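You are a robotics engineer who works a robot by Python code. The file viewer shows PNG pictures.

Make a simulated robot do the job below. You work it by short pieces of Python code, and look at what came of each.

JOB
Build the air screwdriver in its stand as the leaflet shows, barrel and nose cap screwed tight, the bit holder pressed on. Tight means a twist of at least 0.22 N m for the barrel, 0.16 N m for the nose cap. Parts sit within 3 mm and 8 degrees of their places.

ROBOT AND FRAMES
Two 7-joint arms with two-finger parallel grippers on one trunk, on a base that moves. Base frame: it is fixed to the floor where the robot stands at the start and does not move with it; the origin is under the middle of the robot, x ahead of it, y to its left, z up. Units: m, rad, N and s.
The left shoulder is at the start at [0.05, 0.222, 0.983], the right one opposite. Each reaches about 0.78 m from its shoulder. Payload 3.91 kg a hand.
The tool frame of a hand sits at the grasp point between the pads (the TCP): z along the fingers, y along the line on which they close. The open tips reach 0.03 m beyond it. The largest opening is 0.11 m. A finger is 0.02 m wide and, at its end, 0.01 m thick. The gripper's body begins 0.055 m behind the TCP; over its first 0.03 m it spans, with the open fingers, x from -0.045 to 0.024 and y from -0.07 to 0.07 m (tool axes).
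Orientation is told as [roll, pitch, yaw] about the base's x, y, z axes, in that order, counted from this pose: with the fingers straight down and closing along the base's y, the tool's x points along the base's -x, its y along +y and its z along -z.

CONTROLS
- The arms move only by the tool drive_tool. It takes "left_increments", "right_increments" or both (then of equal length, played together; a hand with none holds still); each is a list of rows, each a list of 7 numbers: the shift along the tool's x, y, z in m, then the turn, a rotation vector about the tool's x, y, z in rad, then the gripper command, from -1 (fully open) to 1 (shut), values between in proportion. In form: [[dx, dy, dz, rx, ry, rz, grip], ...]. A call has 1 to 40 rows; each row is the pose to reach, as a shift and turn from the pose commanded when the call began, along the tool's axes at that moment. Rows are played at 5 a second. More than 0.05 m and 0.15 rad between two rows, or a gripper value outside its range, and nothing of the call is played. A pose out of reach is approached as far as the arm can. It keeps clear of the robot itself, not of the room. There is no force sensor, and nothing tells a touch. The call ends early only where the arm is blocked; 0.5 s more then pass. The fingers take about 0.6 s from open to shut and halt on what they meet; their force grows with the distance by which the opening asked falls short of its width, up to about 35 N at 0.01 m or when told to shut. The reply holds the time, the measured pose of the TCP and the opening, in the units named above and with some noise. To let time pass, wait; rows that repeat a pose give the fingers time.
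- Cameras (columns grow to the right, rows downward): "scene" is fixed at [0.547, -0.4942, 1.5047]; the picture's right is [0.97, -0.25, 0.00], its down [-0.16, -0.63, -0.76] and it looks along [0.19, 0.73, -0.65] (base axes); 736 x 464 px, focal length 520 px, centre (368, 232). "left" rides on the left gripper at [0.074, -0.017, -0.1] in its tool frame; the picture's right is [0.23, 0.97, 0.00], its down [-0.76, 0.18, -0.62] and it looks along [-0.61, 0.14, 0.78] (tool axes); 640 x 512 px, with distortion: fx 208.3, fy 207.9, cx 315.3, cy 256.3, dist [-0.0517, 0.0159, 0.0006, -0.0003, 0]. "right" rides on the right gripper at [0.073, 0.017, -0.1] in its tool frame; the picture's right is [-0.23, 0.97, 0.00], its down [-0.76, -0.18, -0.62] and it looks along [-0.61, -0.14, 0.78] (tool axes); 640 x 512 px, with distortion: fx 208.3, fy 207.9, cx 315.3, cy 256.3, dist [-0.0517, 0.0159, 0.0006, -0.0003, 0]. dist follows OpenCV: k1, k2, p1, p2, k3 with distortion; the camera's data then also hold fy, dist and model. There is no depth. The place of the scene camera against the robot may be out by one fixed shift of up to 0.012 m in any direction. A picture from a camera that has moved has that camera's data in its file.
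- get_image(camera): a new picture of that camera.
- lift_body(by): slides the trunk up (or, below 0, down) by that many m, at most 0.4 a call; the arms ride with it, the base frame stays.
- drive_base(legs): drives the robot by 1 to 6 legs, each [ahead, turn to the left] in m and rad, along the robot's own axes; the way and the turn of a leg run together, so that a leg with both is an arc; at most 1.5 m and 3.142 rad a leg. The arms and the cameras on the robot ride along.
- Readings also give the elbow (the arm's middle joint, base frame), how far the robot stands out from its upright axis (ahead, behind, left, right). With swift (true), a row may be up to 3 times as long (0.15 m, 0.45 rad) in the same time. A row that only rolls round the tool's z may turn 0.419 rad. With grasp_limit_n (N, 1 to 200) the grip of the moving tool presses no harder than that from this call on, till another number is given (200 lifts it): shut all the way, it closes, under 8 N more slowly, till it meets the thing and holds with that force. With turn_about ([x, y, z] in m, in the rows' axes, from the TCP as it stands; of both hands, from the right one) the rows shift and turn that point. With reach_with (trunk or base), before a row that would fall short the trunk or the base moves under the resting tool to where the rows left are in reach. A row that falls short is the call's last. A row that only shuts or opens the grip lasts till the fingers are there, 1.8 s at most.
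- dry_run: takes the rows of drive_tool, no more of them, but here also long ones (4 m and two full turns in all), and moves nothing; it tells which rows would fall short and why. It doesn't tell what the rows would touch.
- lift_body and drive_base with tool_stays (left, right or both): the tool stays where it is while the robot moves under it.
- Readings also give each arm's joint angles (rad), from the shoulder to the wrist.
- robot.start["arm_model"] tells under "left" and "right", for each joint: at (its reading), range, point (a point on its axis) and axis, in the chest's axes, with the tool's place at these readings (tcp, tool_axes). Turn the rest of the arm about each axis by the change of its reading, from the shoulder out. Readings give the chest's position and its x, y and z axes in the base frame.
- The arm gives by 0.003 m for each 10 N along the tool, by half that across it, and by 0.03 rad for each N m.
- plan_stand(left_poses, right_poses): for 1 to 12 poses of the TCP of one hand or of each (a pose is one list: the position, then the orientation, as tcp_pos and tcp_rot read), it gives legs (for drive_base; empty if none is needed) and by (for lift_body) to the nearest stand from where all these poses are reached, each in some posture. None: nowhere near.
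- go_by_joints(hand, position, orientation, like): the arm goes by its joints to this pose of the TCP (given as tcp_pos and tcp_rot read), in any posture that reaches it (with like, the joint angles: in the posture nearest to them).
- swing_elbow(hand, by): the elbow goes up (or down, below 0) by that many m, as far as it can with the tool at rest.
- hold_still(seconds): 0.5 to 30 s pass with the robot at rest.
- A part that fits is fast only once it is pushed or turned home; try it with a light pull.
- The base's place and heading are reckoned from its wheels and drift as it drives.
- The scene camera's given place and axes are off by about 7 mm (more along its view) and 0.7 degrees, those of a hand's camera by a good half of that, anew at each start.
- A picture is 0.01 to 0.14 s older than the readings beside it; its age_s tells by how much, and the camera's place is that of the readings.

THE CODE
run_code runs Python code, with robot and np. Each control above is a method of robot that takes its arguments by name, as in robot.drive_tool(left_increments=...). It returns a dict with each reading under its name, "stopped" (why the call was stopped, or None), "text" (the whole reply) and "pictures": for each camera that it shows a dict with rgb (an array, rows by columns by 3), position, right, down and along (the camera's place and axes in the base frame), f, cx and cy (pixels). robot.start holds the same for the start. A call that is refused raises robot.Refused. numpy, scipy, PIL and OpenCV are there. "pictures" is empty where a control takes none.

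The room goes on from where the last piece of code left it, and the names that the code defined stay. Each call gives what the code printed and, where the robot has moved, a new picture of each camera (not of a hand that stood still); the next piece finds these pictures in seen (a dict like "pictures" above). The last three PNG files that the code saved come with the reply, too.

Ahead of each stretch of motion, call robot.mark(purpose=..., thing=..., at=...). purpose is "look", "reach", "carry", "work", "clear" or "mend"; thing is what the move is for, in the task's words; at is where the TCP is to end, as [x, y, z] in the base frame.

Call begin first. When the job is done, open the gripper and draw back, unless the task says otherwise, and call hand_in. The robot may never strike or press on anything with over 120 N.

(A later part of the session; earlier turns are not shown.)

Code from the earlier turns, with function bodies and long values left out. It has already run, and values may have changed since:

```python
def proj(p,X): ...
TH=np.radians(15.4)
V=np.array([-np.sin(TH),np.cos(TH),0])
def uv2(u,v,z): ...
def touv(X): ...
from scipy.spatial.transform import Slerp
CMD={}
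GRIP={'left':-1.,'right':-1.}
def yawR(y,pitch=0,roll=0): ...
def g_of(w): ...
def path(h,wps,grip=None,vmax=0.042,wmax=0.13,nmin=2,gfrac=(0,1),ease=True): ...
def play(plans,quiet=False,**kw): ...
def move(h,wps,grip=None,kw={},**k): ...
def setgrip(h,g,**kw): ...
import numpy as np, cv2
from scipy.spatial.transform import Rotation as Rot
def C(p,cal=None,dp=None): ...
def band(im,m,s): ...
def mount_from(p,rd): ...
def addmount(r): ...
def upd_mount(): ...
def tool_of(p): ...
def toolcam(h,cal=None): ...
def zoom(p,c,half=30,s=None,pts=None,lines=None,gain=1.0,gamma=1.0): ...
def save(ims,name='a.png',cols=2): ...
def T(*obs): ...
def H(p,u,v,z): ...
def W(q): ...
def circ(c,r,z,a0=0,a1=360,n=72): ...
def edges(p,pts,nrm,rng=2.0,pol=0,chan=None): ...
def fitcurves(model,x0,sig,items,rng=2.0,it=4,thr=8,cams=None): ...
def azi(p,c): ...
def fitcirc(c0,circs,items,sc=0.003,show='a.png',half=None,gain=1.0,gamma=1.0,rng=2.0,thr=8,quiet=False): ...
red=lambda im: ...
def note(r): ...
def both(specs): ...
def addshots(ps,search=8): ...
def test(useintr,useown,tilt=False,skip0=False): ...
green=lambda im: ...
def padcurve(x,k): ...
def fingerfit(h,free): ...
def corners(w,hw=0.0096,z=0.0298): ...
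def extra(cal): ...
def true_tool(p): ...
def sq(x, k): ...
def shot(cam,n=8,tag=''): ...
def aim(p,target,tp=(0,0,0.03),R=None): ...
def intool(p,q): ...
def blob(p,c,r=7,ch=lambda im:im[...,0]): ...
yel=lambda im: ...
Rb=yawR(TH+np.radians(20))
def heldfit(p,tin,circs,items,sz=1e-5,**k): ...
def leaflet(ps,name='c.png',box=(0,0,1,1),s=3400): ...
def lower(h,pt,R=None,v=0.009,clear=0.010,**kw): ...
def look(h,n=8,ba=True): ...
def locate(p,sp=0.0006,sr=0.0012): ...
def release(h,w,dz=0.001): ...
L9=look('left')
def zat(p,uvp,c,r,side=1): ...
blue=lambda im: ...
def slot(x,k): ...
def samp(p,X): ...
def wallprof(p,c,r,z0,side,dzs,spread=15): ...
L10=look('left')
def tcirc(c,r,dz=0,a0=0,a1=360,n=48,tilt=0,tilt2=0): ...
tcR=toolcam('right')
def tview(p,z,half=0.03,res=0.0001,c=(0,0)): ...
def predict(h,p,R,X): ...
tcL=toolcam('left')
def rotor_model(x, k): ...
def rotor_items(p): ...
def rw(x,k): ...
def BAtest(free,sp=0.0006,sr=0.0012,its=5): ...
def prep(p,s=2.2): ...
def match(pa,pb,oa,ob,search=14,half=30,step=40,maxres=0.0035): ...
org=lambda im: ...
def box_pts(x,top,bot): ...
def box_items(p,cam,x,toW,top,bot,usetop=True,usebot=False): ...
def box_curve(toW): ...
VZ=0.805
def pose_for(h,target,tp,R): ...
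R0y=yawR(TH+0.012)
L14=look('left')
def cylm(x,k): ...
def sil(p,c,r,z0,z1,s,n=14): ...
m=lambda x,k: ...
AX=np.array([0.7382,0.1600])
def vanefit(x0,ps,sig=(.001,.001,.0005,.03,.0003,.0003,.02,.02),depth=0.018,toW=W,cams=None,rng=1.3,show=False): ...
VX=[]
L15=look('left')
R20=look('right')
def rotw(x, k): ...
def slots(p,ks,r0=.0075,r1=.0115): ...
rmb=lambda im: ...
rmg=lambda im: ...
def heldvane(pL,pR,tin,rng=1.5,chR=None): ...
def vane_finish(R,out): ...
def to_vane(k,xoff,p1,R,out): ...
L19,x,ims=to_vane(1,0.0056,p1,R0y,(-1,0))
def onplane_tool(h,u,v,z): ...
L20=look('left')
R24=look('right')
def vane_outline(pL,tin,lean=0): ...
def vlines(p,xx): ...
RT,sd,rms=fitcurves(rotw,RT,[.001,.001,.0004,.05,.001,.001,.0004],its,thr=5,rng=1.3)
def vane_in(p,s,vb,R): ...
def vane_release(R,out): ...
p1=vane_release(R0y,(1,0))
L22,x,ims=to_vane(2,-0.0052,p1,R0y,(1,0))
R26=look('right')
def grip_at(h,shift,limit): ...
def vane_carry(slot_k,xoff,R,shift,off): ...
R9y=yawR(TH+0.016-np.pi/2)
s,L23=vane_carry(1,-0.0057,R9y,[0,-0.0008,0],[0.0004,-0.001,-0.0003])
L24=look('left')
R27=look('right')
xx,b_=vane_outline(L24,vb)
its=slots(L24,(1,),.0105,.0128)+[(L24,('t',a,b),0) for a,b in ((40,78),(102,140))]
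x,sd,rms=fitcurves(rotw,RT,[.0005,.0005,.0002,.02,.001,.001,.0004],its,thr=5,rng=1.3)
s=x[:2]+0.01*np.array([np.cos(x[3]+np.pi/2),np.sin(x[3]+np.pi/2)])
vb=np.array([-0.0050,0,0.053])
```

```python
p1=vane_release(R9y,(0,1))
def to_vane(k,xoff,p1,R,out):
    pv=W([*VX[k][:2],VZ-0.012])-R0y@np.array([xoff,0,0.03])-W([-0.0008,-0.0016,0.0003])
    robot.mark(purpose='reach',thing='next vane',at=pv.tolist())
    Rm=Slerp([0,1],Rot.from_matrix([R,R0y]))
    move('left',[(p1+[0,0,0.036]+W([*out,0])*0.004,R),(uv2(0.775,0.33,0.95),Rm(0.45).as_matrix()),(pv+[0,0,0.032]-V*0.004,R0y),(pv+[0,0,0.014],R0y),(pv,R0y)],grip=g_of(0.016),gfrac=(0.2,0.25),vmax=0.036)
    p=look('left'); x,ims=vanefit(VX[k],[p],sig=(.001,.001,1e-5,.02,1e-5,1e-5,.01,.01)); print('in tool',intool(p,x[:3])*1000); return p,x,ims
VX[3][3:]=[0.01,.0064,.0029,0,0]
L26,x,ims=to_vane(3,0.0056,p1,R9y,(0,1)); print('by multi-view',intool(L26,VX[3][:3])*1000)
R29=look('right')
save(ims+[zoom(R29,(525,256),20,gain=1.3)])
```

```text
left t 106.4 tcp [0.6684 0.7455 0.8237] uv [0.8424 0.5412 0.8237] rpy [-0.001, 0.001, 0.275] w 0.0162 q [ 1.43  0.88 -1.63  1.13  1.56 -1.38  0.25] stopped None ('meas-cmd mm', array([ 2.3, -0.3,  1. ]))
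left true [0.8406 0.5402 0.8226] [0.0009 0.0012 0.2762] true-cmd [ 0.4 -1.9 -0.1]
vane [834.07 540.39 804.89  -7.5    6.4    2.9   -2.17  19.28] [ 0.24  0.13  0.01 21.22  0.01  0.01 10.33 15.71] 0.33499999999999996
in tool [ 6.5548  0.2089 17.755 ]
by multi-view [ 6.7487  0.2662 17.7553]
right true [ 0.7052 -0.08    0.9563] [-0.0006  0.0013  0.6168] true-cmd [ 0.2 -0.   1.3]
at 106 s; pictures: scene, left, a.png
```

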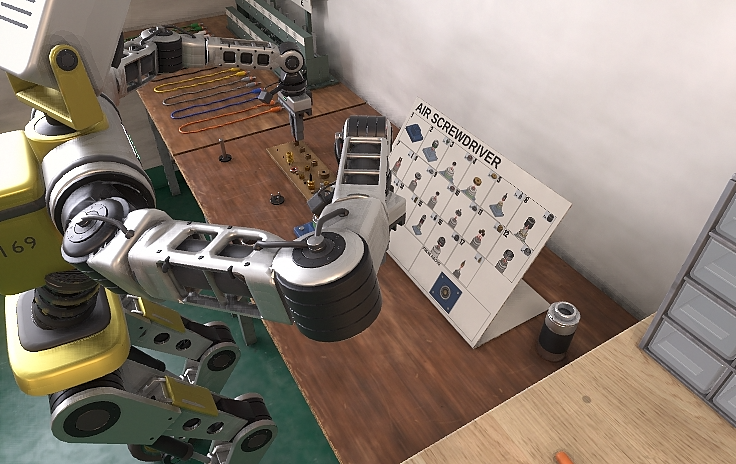

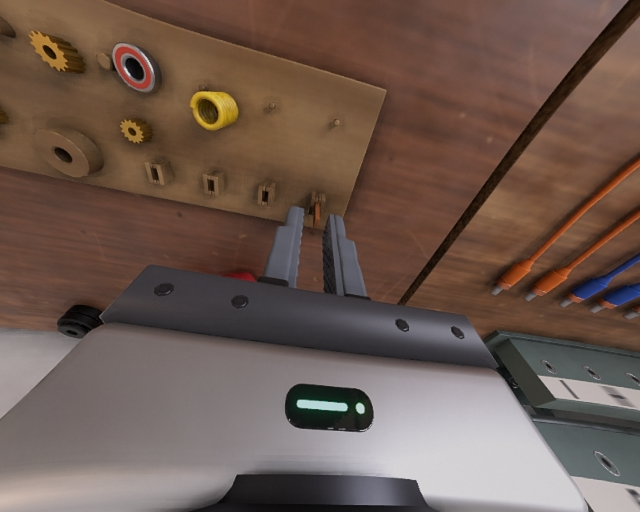

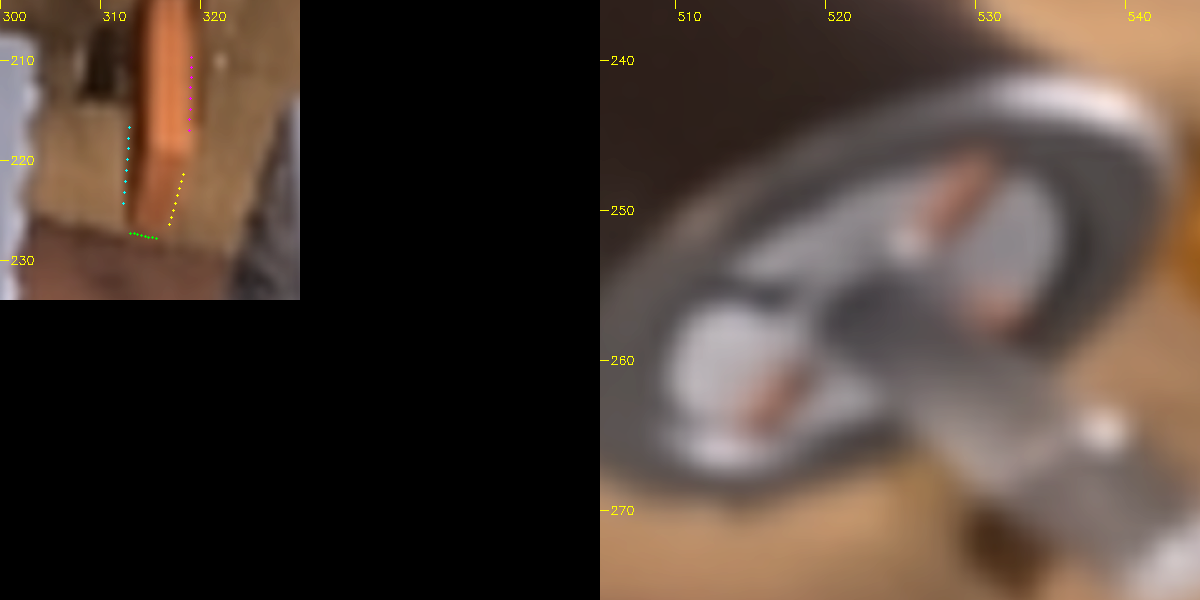

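```python
def chain(h,*segs):
    """concatenate paths; each seg is a dict for path()"""
    c0,g0=CMD[h],GRIP[h]; pl=[]
    for s in segs:
        pl+=path(h,**s); CMD[h]=(pl[-1][0],pl[-1][1]); GRIP[h]=pl[-1][2]
    CMD[h],GRIP[h]=c0,g0; return pl
robot.mark(purpose='reach',thing='fourth vane',at=CMD['left'][0].tolist())
grip_at('left',[0.0009,0.0002,0],12); L27=look('left'); print('in tool at grip',intool(L27,VX[3][:3])*1000)
xo=intool(L27,VX[3][:3])[0]
d=np.array([np.cos(RT[3]-np.pi/2),np.sin(RT[3]-np.pi/2)]); s=RT[:2]+0.0100*d
pt=W([*s,0.893])-R9y@np.array([xo,0,0.0535])-W([0.0001,-0.0009,-0.0006]); p0=CMD['left'][0]
Rm=Slerp([0,1],Rot.from_matrix([R0y,R9y]))
robot.mark(purpose='carry',thing='fourth vane to its slot',at=pt.tolist())
play({'left':chain('left',dict(wps=[(p0+[0,0,0.012],R0y)],vmax=0.006,ease=False),dict(wps=[(p0+[0,0,0.05],R0y),(uv2(0.775,0.33,0.975),Rm(0.55).as_matrix()),(pt+[0,0,0.028]-V*0.002,R9y)],vmax=0.04),dict(wps=[(pt,R9y)],vmax=0.014))})
L28=look('left'); R30=look('right')
vb=np.array([xo,0,0.0532]); xx,b_=vane_outline(L28,vb); print('vane',b_,'slot',s)
its=[(L28,('t',a,b),0) for a,b in ((15,75),(105,165),(195,240),(300,345))]+[(L28,('c',200,250),0),(L28,('c',290,340),0)]+slots(R30,(3,))
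x,sd,rms=fitcurves(rotw,RT,[.0005,.0005,.0002,.01,.001,.001,.0003],its,thr=5,rng=1.3); print((x*1000).round(2),(sd*1000).round(2),[r[0] for r in rms])
save([zoom(L28,(317,197),30,gain=1.3,lines=vlines(L28,xx)+[proj(C(L28),rotw(x,i[1])) for i in slots(L28,(0,1,2))]),zoom(R30,(525,262),20,gain=1.3,lines=vlines(R30,xx)),zoom(L28,(315,212),15,gain=1.3,lines=[proj(tcL,[[xo+.0032,y,0.0177] for y in np.linspace(-.001,.001,5)])]),zoom(R30,(525,262),20,gain=1.3)])
```

```text
left t 107.6 tcp [0.6653 0.746  0.8223] uv [0.8395 0.5425 0.8223] rpy [-0.001, 0.001, 0.277] w 0.0019 q [ 1.43  0.89 -1.63  1.14  1.56 -1.38  0.25] stopped None ('meas-cmd mm', array([ 0.1,  0.3, -0.4]))
left true [0.8392 0.5402 0.8228] [0.0013 0.0007 0.2768] true-cmd [-0.2 -2.1  0.1]
in tool at grip [ 5.3076  0.276  17.8732]
left t 112.8 tcp [0.6746 0.3373 0.9468] uv [0.74   0.146  0.9468] rpy [0.003, -0.001, -1.282] w 0.0026 q [ 1.65  0.23 -1.52  1.58  1.64 -1.63 -0.21] stopped None ('meas-cmd mm', array([ 1.4,  0.6, -0.3]))
left true [0.7389 0.1447 0.947 ] [ 0.0033 -0.0006 -1.2839] true-cmd [ 0.5 -1.1 -0.1]
right true [ 0.7052 -0.0801  0.9564] [-0.0006  0.0013  0.6166] true-cmd [ 0.2 -0.1  1.4]
vane [0.739  0.15   0.8938] slot [0.7385 0.1502]
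[738.37 159.98 880.81  12.04 738.36 160.43 881.81] [0.07 0.11 0.25 9.99 0.1  0.18 0.3 ] [0.1, 0.16, 0.09, 0.17, 0.08, 0.25, 0.19, 0.48]
at 113 s; pictures: scene, left, a.png
```

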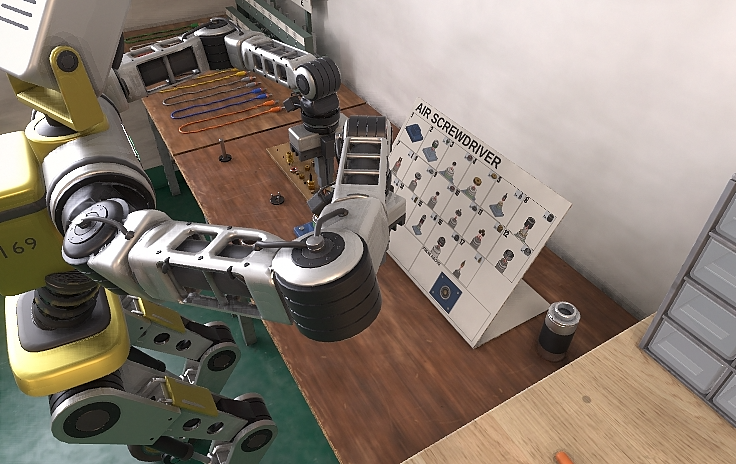

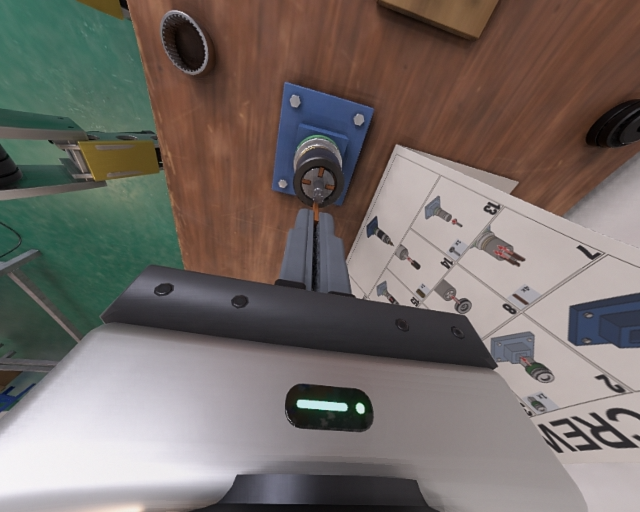

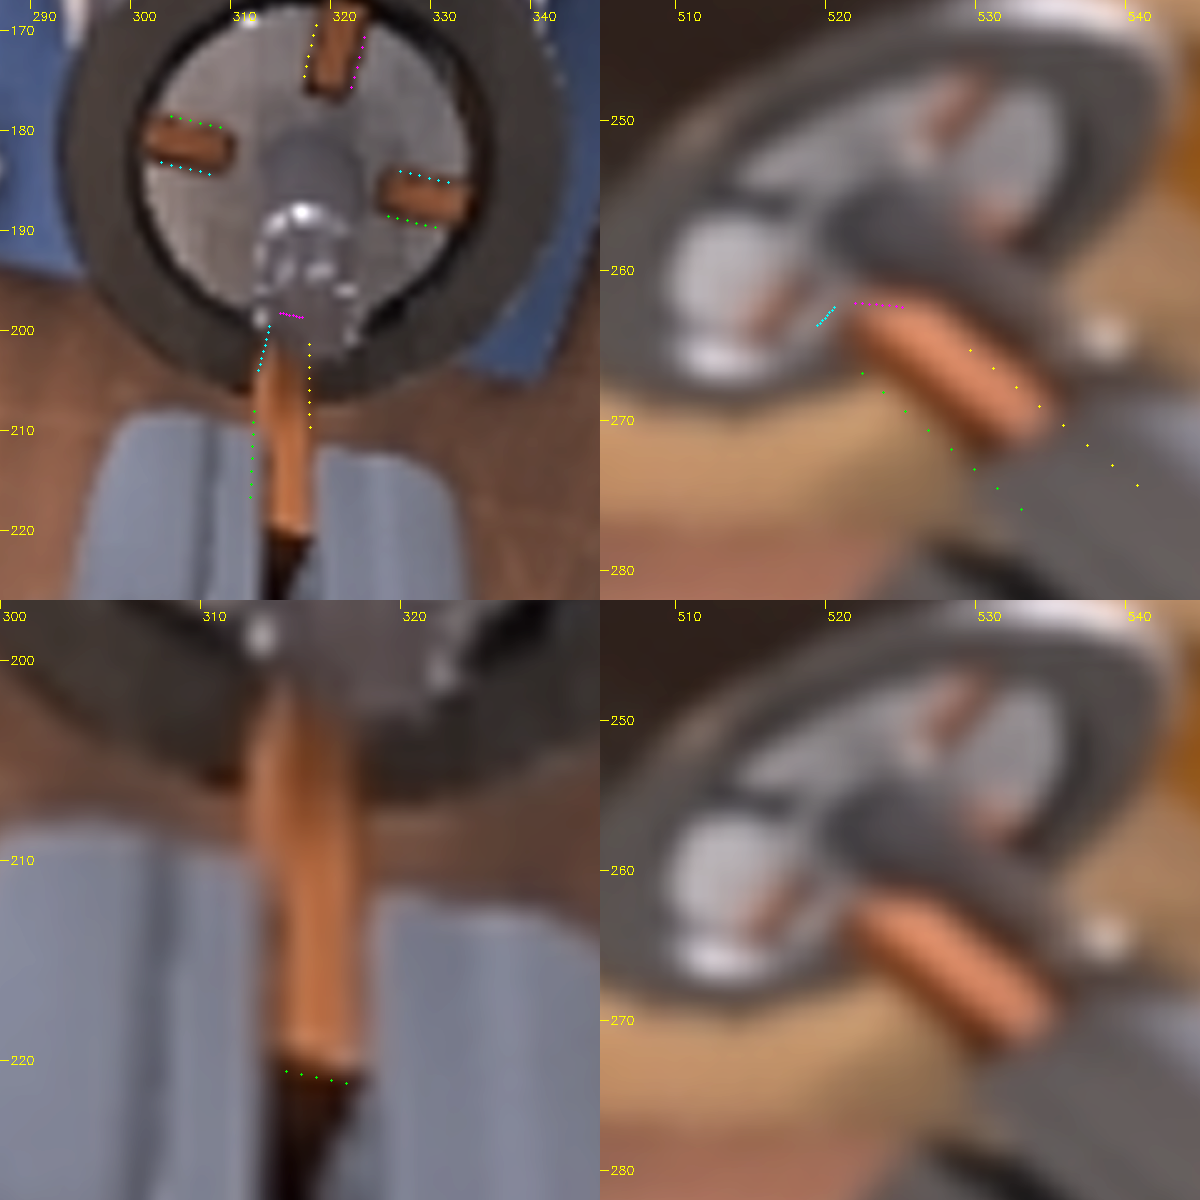

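```python
def cen(p,c,r,ch):
    x0,y0=np.round(c).astype(int); im=ch(p['rgb'][y0-r:y0+r+1,x0-r:x0+r+1].astype(float)); yy,xx=np.mgrid[y0-r:y0+r+1,x0-r:x0+r+1]
    w=np.clip(im-0.4*im.max(),0,None); return np.array([(w*xx).sum(),(w*yy).sum()])/w.sum()
RTl=x.copy()
for k in (0,2):
    g=RTl[:2]+0.0098*np.array([np.cos(k*np.pi/2+.012),np.sin(k*np.pi/2+.012)])
    cl=cen(L28,proj(C(L28),W([*g,.881]))[0],7,rmg); cr=cen(R29,proj(C(R29),W([*g,.881]))[0],5,rmg)
    print(k,T((L28,*cl),(R29,*cr)),H(L28,*cl,0.881),cr-proj(C(R29),W(H(L28,*cl,0.881)))[0])
def heldvaneR(pL,pR,tin,sig):
    t,R=true_tool(pL)
    def pts(x): return vane_outline(pL,x[:3],x[3])[0]
    m=lambda x,k: box_curve(W)(pts(x),k); x0=np.r_[tin,0]
    its=[i[:3]+(rmg,) for i in box_items(pR,C(pR),pts(x0),W,0.017,0.0355,usetop=False,usebot=True)]
    x,sd,rms=fitcurves(m,x0,sig,its,thr=3,rng=2.0); print((x*1000).round(2),(sd*1000).round(2),[r[0] for r in rms],vane_outline(pL,x[:3])[1]); return x
xa=heldvaneR(L28,R30,vb,[.002,1e-5,.0005,.01]); xb=heldvaneR(L28,R30,vb,[1e-5,.002,.0005,.01])
heldvaneR(L20,R24,np.array([0.00485,0,0.0527]),[.002,1e-5,.0005,.01])
save([zoom(R30,(525,264),14,gain=1.3,lines=vlines(R30,vane_outline(L28,q[:3],q[3])[0])) for q in (xa,xb)]+[zoom(L27,(315,215),20,gain=1.5),zoom(L26,(315,215),20,gain=1.5)])
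```

```text
0 (array([0.7484, 0.1606, 0.8814]), [0.0001, 0.0001]) [0.7486 0.1604 0.881 ] [0.5664 0.0663]
2 (array([0.7282, 0.1601, 0.8807]), [0.0003, 0.0003]) [0.7285 0.1601 0.881 ] [ 0.2275 -0.538 ]
[ 8.39 -0.   54.09  1.08] [ 0.33  0.01  0.31 10.02] [0.84, 0.18, 0.19, 0.23] [0.739  0.1531 0.8929]
[ 5.31 -1.48 52.21  0.65] [0.01 0.16 0.29 9.97] [0.98, 0.22, 0.07, 0.3] [0.7375 0.15   0.8948]
[ 5.34 -0.   52.7   3.14] [ 0.16  0.01  0.5  10.44] [0.19, None, 0.31] [0.7478 0.1607 0.8938]
at 113 s; pictures: a.png
```

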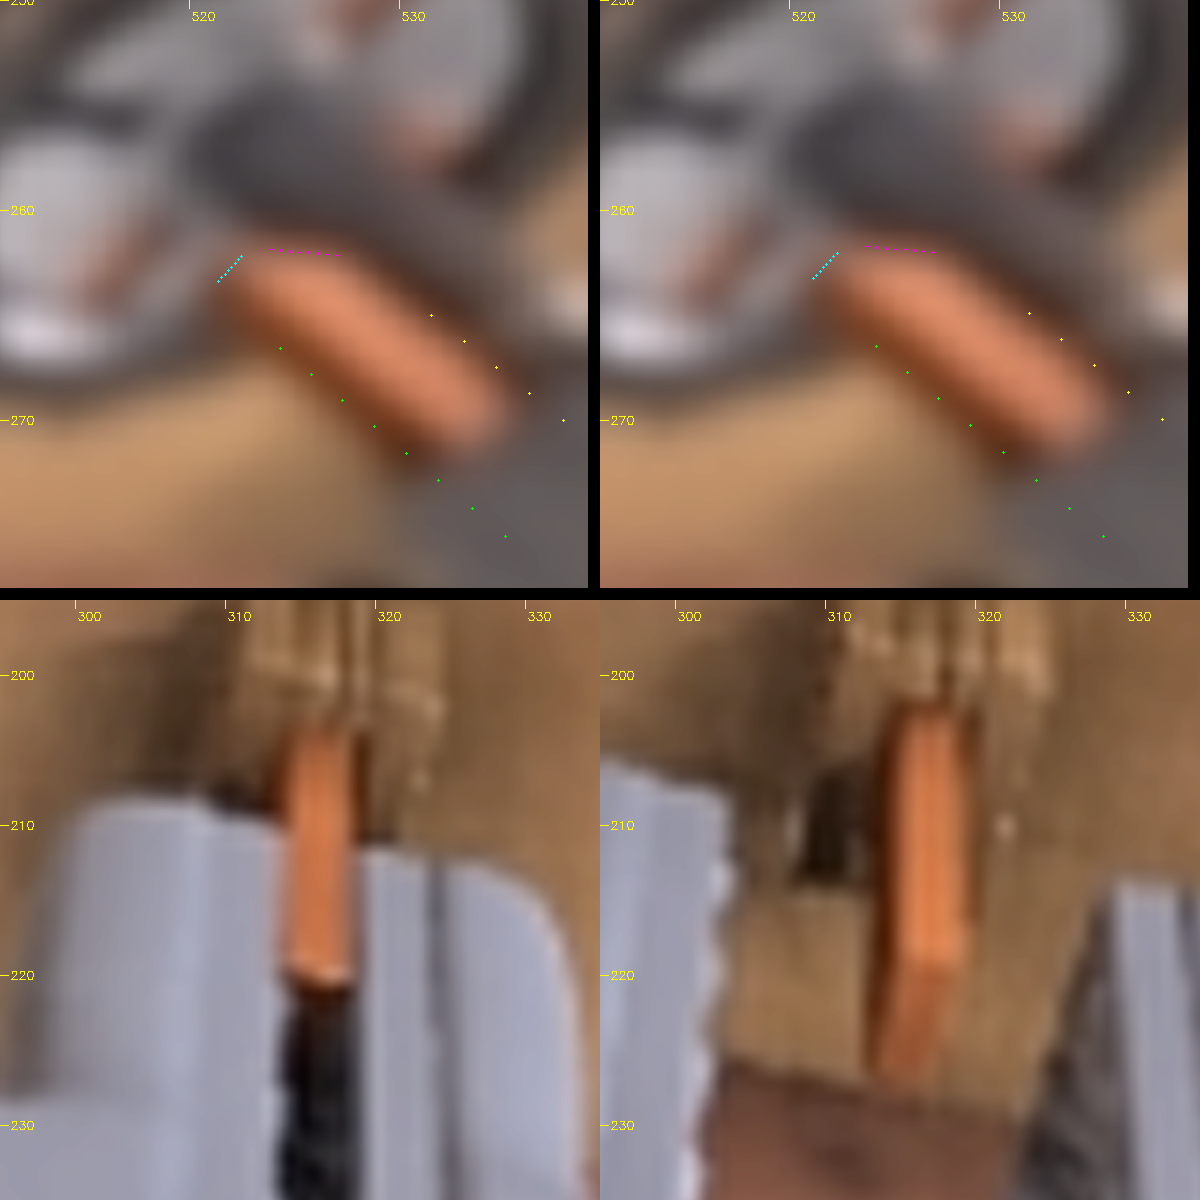

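```python
vb=np.array([0.0055,0,0.0532])
L29,R31=vane_in(L28,np.array([0.7384,0.1500]),vb,R9y)
```

```text
left t 114.7 tcp [0.6726 0.3355 0.9126] uv [0.7375 0.1448 0.9126] rpy [0.001, -0.001, -1.282] w 0.0026 q [ 1.6   0.23 -1.58  1.6   1.6  -1.57 -0.2 ] stopped None ('meas-cmd mm', array([-0.1, -0.8, -0.9]))
left true [0.7382 0.1445 0.913 ] [ 0.0023 -0.0005 -1.2841] true-cmd [ 0.4 -1.1 -0.5]
right true [ 0.7052 -0.08    0.9563] [-0.0006  0.0015  0.6168] true-cmd [ 0.2 -0.   1.3]
[0.7382 0.15   0.8598]
at 115 s; pictures: scene, left, a.png
```

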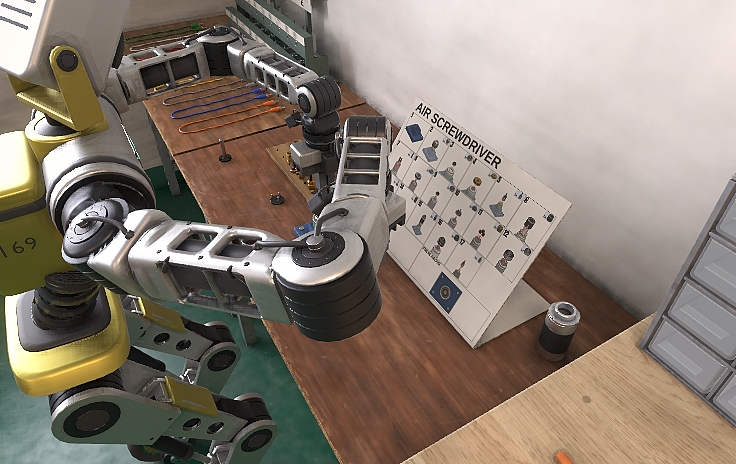

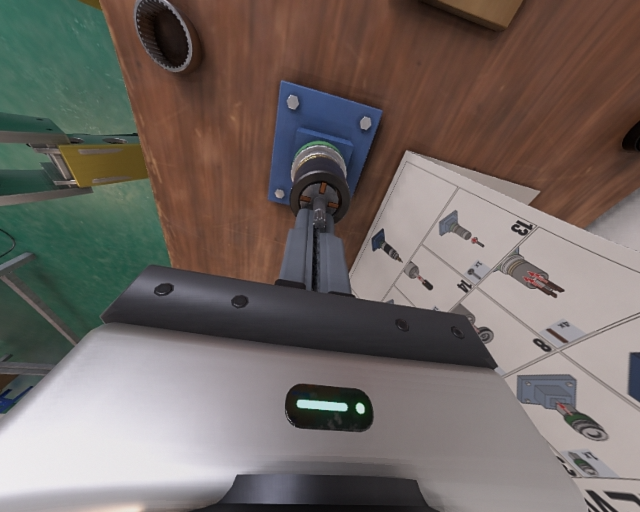

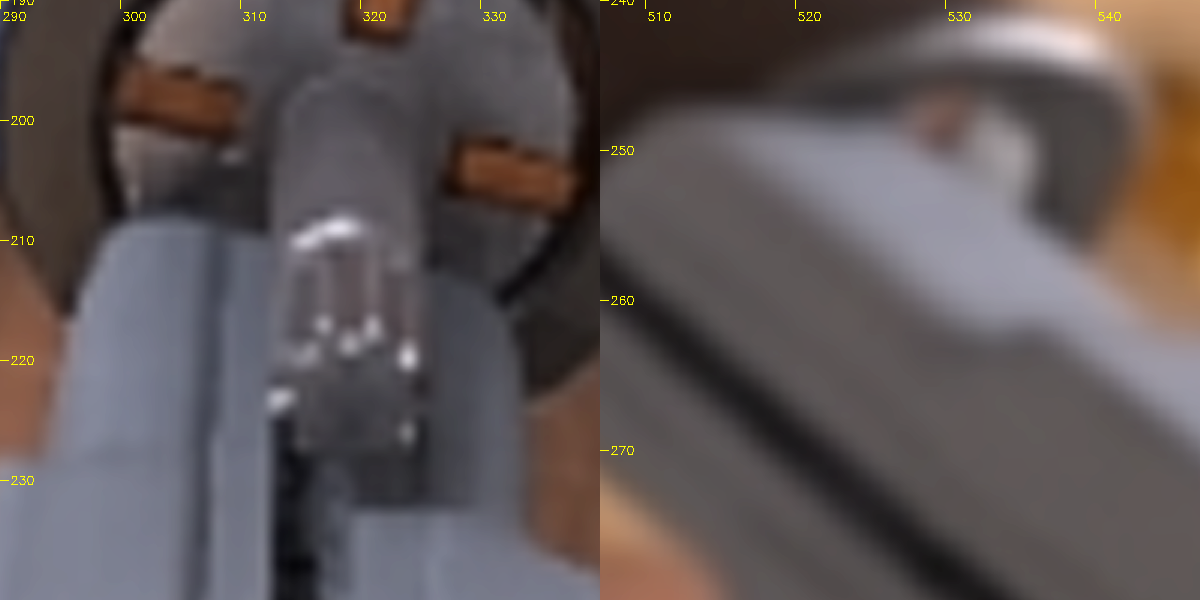

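```python
B1=fitcirc([.7798,.4265],[(0.0084,0.7775,.001,.003),(0.0055,0.7775,.001,.003)],[(p,i,'all',2*i-1,red) for p in (L9,L10,L14,L15,L19) for i in (0,1)],thr=4,rng=3,show=None)
G=[]
for c,ps in (([.8231,.3321],(L9,L14,L15,L19)),([.7843,.3892],(L9,L10,L14,L15,L19)),([.8119,.4175],(L9,L10,L14,L15,L19))):
    ob=[]
    for p in ps:
        g=proj(C(p),W([*c,.779]))[0]; ob.append((p,*cen(p,cen(p,g,5,lambda im:np.clip(75-im[...,0],0,None)),4,lambda im:np.clip(75-im[...,0],0,None))))
    X,e=T(*ob); print(X,e); G.append(X)
save([zoom(p,proj(C(p),W(g))[0],20,s=10,gain=1.4,lines=[proj(C(p),circ(g,0.0075,g[2],n=36))]) for g in G for p in (L10,L15,L19,L22)],cols=4)
```

```text
centre [0.7793 0.426 ] sd [0.01 0.01] | dia,z [(np.float64(16.46), np.float64(0.7771), np.float64(0.09)), (np.float64(11.74), np.float64(0.7772), np.float64(0.11))] [(0.07, 48), (0.2, 48), (0.07, 48), (0.09, 48), (0.07, 48), (0.09, 48), (0.06, 48), (0.05, 48), (0.07, 48), (0.06, 48)]
[0.8229 0.3317 0.7792] [0.0001, 0.0001, 0.0001, 0.0002]
[0.7832 0.3892 0.7788] [0.0002, 0.0003, 0.0003, 0.0002, 0.0002]
[0.8111 0.4176 0.7775] [0.0, 0.0001, 0.0004, 0.0002, 0.0002]
at 115 s; pictures: a.png
```

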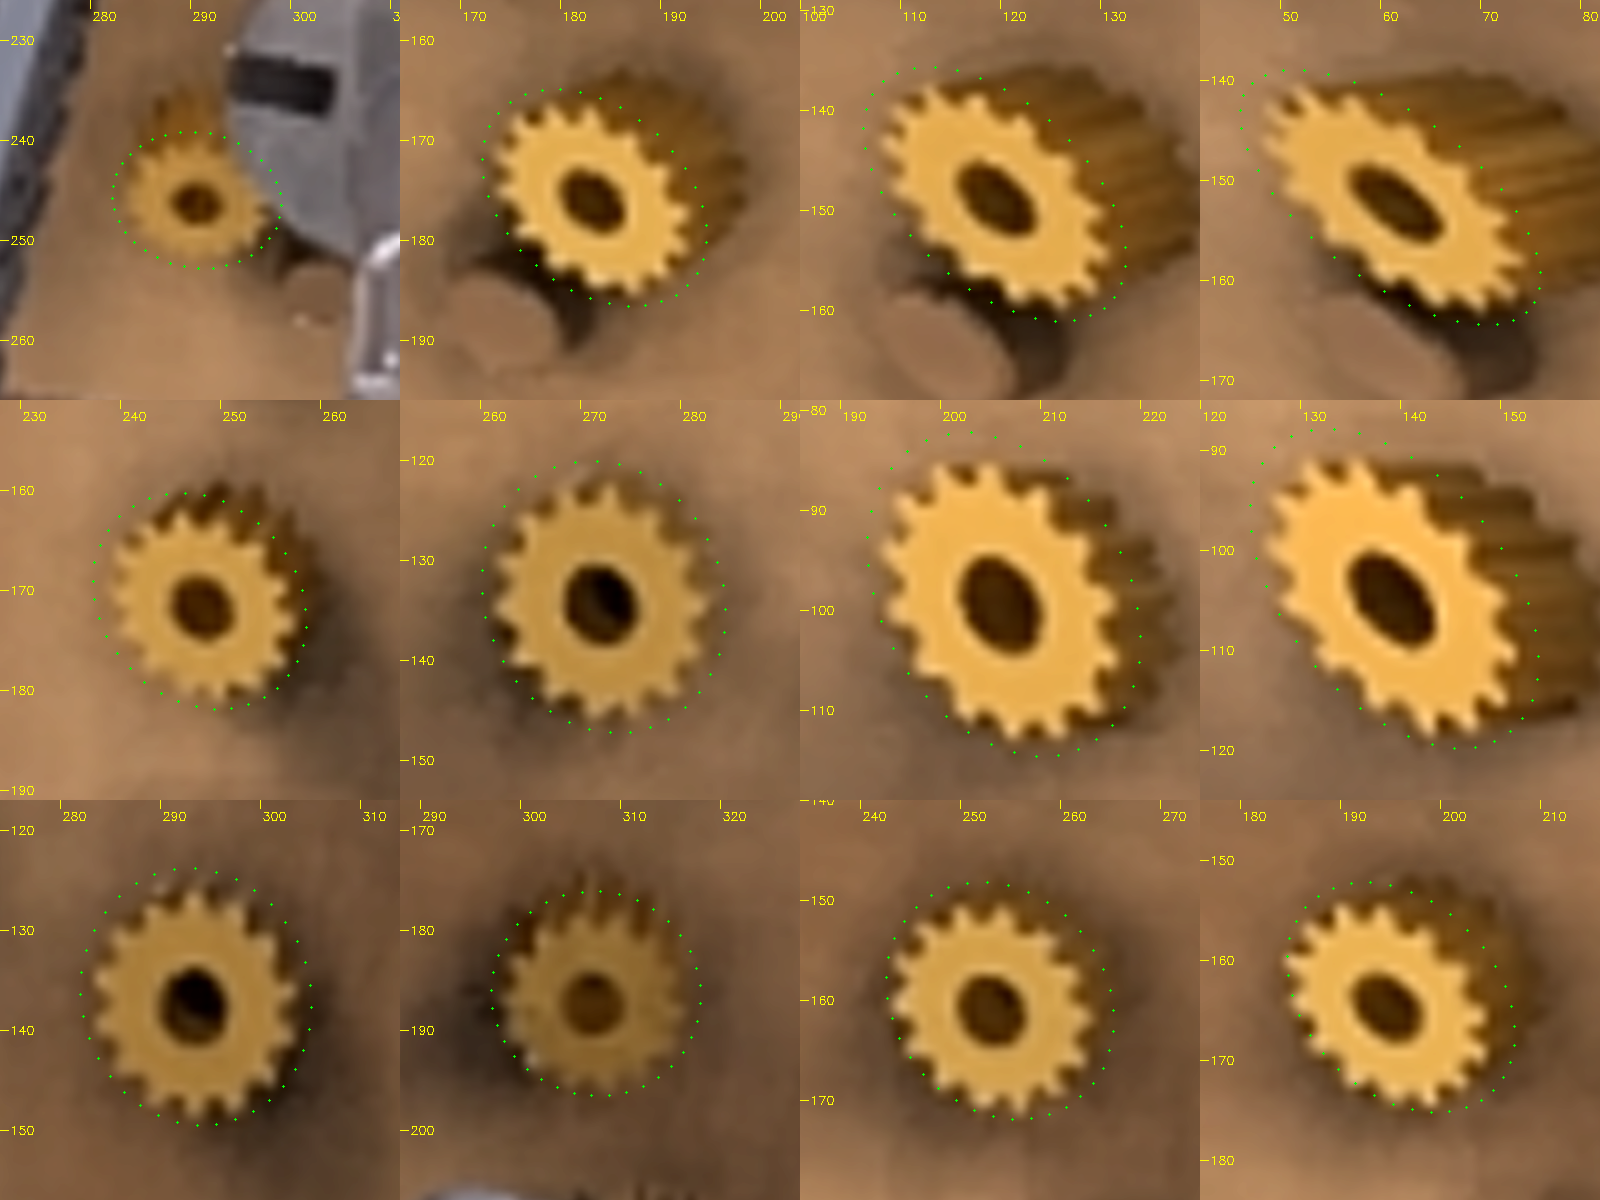

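```python
p1=vane_release(R9y,(0,-1))
Rb2=yawR(TH-np.radians(65))
pv=W([B1[0],B1[1],0.7772-0.0040])-Rb2@np.array([0,0,0.03])-W([0.0,-0.0017,0.0002])
robot.mark(purpose='reach',thing='second bearing',at=pv.tolist())
play({'left':chain('left',dict(wps=[(p1+[0,0,0.036]-V*0.003,R9y)],vmax=0.02,ease=False),dict(wps=[(uv2(0.745,0.22,0.955),yawR(TH-1.45)),(pv+[0,0,0.06]-V*0.012,Rb2),(pv+[0,0,0.022],Rb2)],grip=g_of(0.029),gfrac=(0.2,0.25),vmax=0.04),dict(wps=[(pv,Rb2)],vmax=0.011))})
L30=look('left'); R32=look('right')
x=fitcirc(B1,[(0.00823,0.7772,1e-4,1e-4),(0.00587,0.7772,1e-4,1e-4)],[(L30,i,'all',2*i-1,red) for i in (0,1)],thr=4,show=None); print(intool(L30,[x[0],x[1],.7772])*1000)
print('sun',T((R32,*cen(R32,(547,276),6,lambda im:np.clip(im[...,2]-110,0,None))),(L28,318.3,198)))
save([zoom(L30,(315,222),30,gain=1.3),zoom(R32,(530,262),25,gain=1.3),zoom(L28,(318,196),12,gain=1.8),zoom(L20,(317,197),12,gain=1.8)])
```

```text
left t 119.6 tcp [0.6386 0.6197 0.802 ] uv [0.7802 0.4279 0.802 ] rpy [-0.005, 0.0, -0.867] w 0.0293 q [ 1.4   0.91 -1.66  1.62  1.46 -1.35 -0.43] stopped None ('meas-cmd mm', array([ 0.9,  0.4, -1. ]))
left true [0.7789 0.4261 0.8027] [-0.0053  0.0007 -0.8673] true-cmd [-0.4 -1.6 -0.3]
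right true [ 0.7051 -0.08    0.9563] [-0.0007  0.0013  0.6168] true-cmd [ 0.1 -0.   1.3]
centre [0.7794 0.4258] sd [0.05 0.06] | dia,z [(np.float64(16.52), np.float64(0.7772), np.float64(0.09)), (np.float64(11.65), np.float64(0.7772), np.float64(0.09))] [(0.06, 48), (0.07, 48)]
[-0.4948  0.4395 25.4718]
sun (array([0.7378, 0.1609, 0.9097]), [0.0009, 0.0009])
at 120 s; pictures: scene, left, a.png
```

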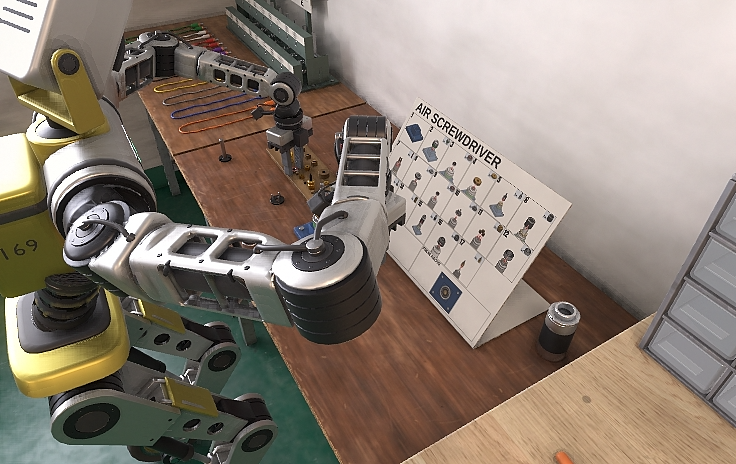

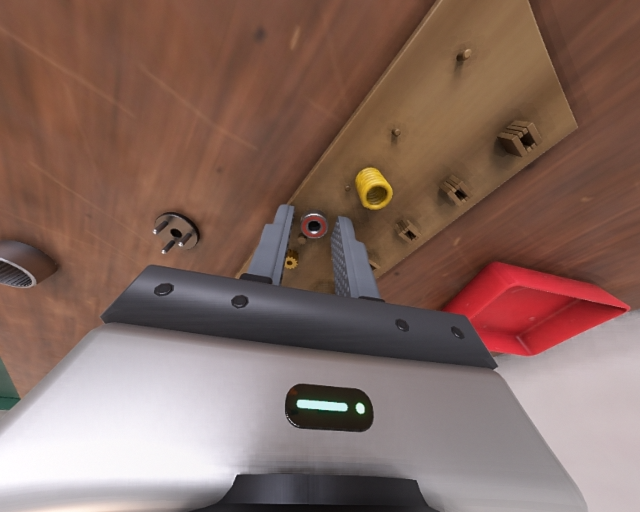

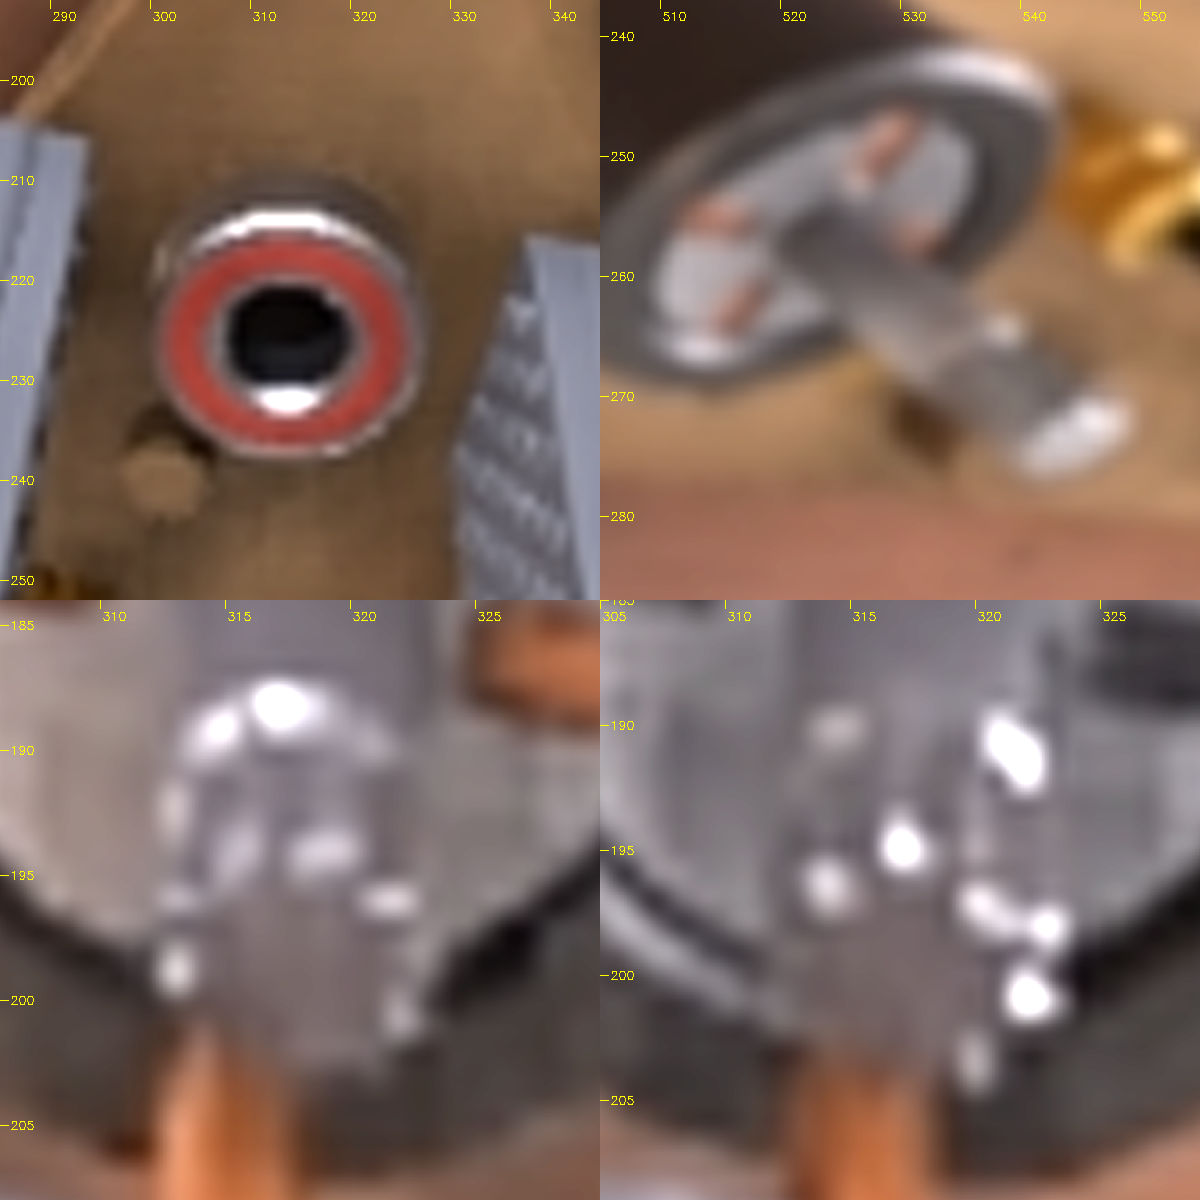

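```python
print('sun',T((R32,544.5,273.3),(L28,317.8,198.5),(L20,317.5,199.5)),T((L28,317.8,198.5),(L20,317.5,199.5)))
def platem(x,k):
    if k[0]=='o': return tcirc(x[:3],x[3],0.0003,k[1],k[2],30)
    if k[0]=='p': return tcirc(x[:3],x[4],0,k[1],k[2],30)
    return tcirc(x[:3],x[5],x[6],k[1],k[2],24)
for p in (R20,R32):
    its=[(p,('o',125,235),0),(p,('p',-70,90),0),(p,('h',-70,90),0)]
    x,sd,rms=fitcurves(platem,[.001,0 if p is R32 else -.001,.0228,.0205,.0112,.0044,.003],[.002,.002,1e-5,2e-4,3e-4,3e-4,.001],its,cams=[tcR]*3,thr=3); print(p['id'],(x*1000).round(2),(sd*1000).round(2),rms)
fin=np.array([x[0],0,0.0328])
robot.mark(purpose='reach',thing='second bearing',at=CMD['left'][0].tolist())
setgrip('left',1.0,grasp_limit_n=10)
pr=W([0.7383,0.1602,0.919])-Rb@fin-W([-0.0005,-0.0004,0.0005])
pl=both({'right':dict(wps=[(uv2(0.728,0.08,0.975),Rb),(pr+[0,0,0.014]-V*0.004,Rb),(pr,Rb)],vmax=0.03),
         'left':dict(wps=[(CMD['left'][0]+[0,0,0.04],Rb2),(uv2(0.77,0.42,0.93),Rb2)],vmax=0.02)})
robot.mark(purpose='carry',thing='front plate above the rotor shaft (right); left lifts the bearing',at=pr.tolist())
play(pl)
R33=look('right'); L31=look('left')
t,R=true_tool(R33); print('plate',touv(t+R@fin))
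x=fitcirc(AX,[(0.0256,0.8086,1e-4,4e-4),(0.0248,0.8201,1e-4,4e-4),(0.0205,0.8814,1e-4,3e-4)],[(R33,0,(-55,55),-1,green),(R33,1,(-45,45),1,green),(R33,2,(-50,50),0)],show=None)
save([tview(R20,0.0228),tview(R32,0.0228),zoom(R33,(320,215),50,gain=1.3),zoom(L31,(315,222),30,gain=1.3)])
```

```text
sun (array([0.7381, 0.1603, 0.9099]), [0.0005, 0.0003, 0.0002]) (array([0.7384, 0.1602, 0.9096]), [0.0001, 0.0001])
50 [ 1.2  -1.04 22.8  20.96 11.19  3.97  2.16] [0.17 0.06 0.01 0.15 0.13 0.22 0.56] [(0.06, 30), (0.08, 30), (0.06, 24)]
77 [ 0.96 -0.22 22.8  20.16 11.29  4.23  3.16] [0.26 0.08 0.01 0.24 0.14 0.19 0.56] [(0.1, 28), (0.45, 28), (0.06, 24)]
left t 120.8 tcp [0.6386 0.6195 0.8019] uv [0.7802 0.4277 0.8019] rpy [-0.005, 0.0, -0.867] w 0.019 q [ 1.4   0.91 -1.66  1.62  1.46 -1.35 -0.43] stopped None ('meas-cmd mm', array([ 0.9,  0.2, -1.1]))
right t 123.4 tcp [0.6704 0.3514 0.9514] uv [0.7396 0.1608 0.9514] rpy [0.0, 0.004, 0.619] w 0.0411 q [ 1.87  0.2  -1.79  1.56 -1.27  1.43 -2.17] stopped None ('meas-cmd mm', array([-0. , -0.2,  0.1]))
left t 123.4 tcp [0.6319 0.6083 0.9302] uv [0.7707 0.4187 0.9302] rpy [-0.005, 0.0, -0.867] w 0.019 q [ 1.61  0.95 -1.55  1.72  1.61 -1.63 -0.38] stopped None ('meas-cmd mm', array([ 1.1, -1.1,  0.2]))
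right true [0.7398 0.1598 0.9523] [-0.0006  0.002   0.6167] true-cmd [ 0.1 -1.1  1. ]
left true [0.7698 0.4179 0.9304] [-0.0033 -0.     -0.8676] true-cmd [-0.2 -2.1  0.4]
plate [0.7388 0.1594 0.9195]
centre [0.7384 0.1597] sd [0.17 0.14] | dia,z [(np.float64(52.51), np.float64(0.8084), np.float64(0.48)), (np.float64(49.66), np.float64(0.82), np.float64(0.41)), (np.float64(39.65), np.float64(0.8824), np.float64(1.29))] [(0.25, 24), (0.12, 48), (0.28, 44)]
at 123 s; pictures: scene, right, left, a.png
```

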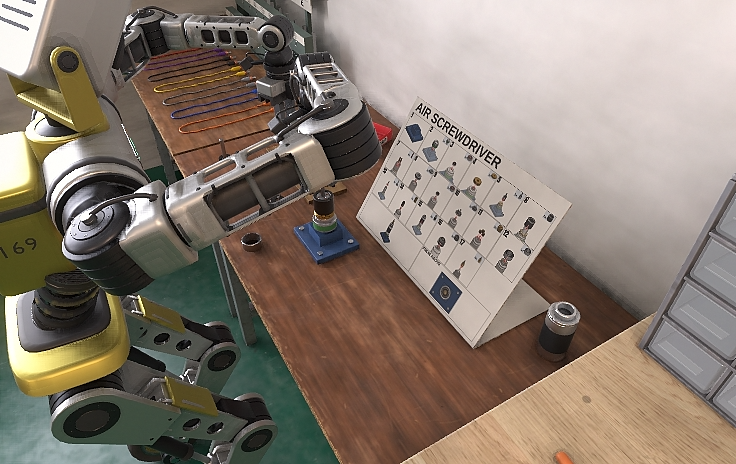

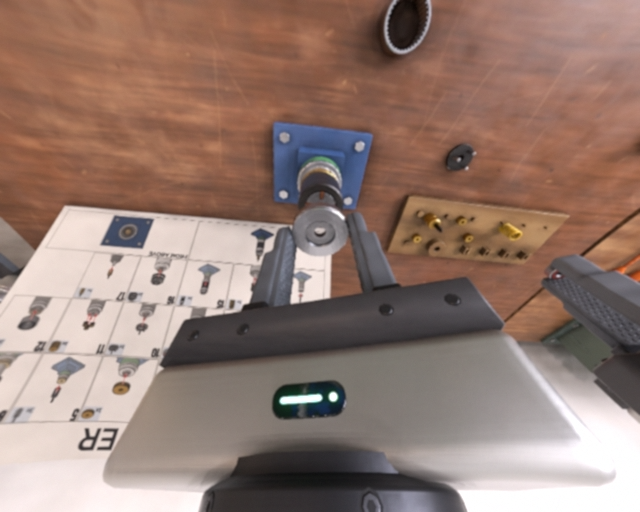

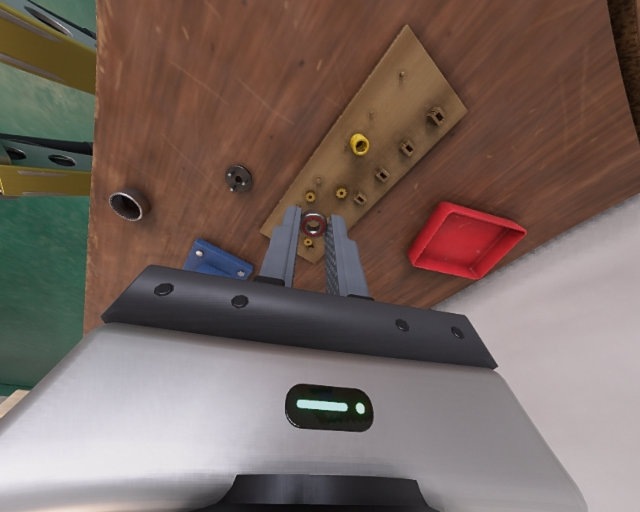

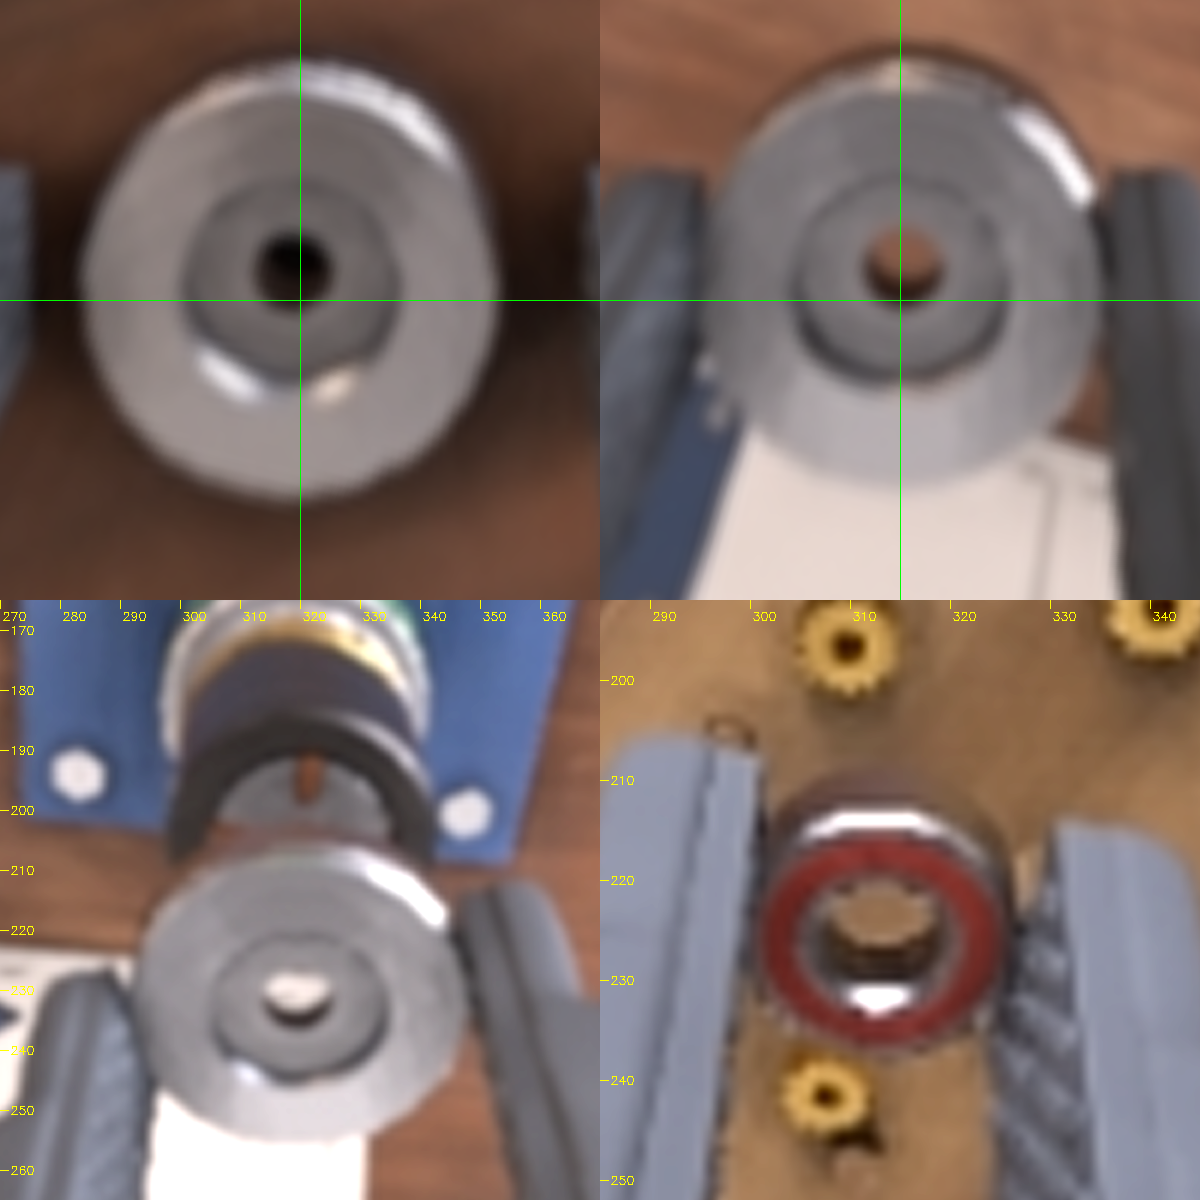

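```python
fin=np.array([0.0014,0.0001,0.0333])
pt=aim(R33,[0.7383,0.1600,0.9045],fin)
robot.mark(purpose='carry',thing='front plate onto the rotor shaft',at=(pt-[0,0,0.023]).tolist())
move('right',[(np.r_[pt[:2],CMD['right'][0][2]-0.004],Rb),(pt,Rb)],vmax=0.004)
R34=look('right'); t,R=true_tool(R34); print('plate',touv(t+R@fin))
save([tview(R34,0.0228),zoom(R34,(320,220),40,gain=1.3)])
```

```text
right t 124.8 tcp [0.67   0.353  0.9391] uv [0.7397 0.1624 0.9391] rpy [0.0, 0.004, 0.618] w 0.0411 q [ 1.85  0.2  -1.8   1.57 -1.29  1.4  -2.16] stopped None ('meas-cmd mm', array([-0.2,  0.8,  2.3]))
right true [0.7394 0.1606 0.9386] [-0.0007  0.0012  0.6165] true-cmd [-0.2 -1.   1.7]
plate [0.738  0.1602 0.9053]
at 125 s; pictures: scene, right, a.png
```

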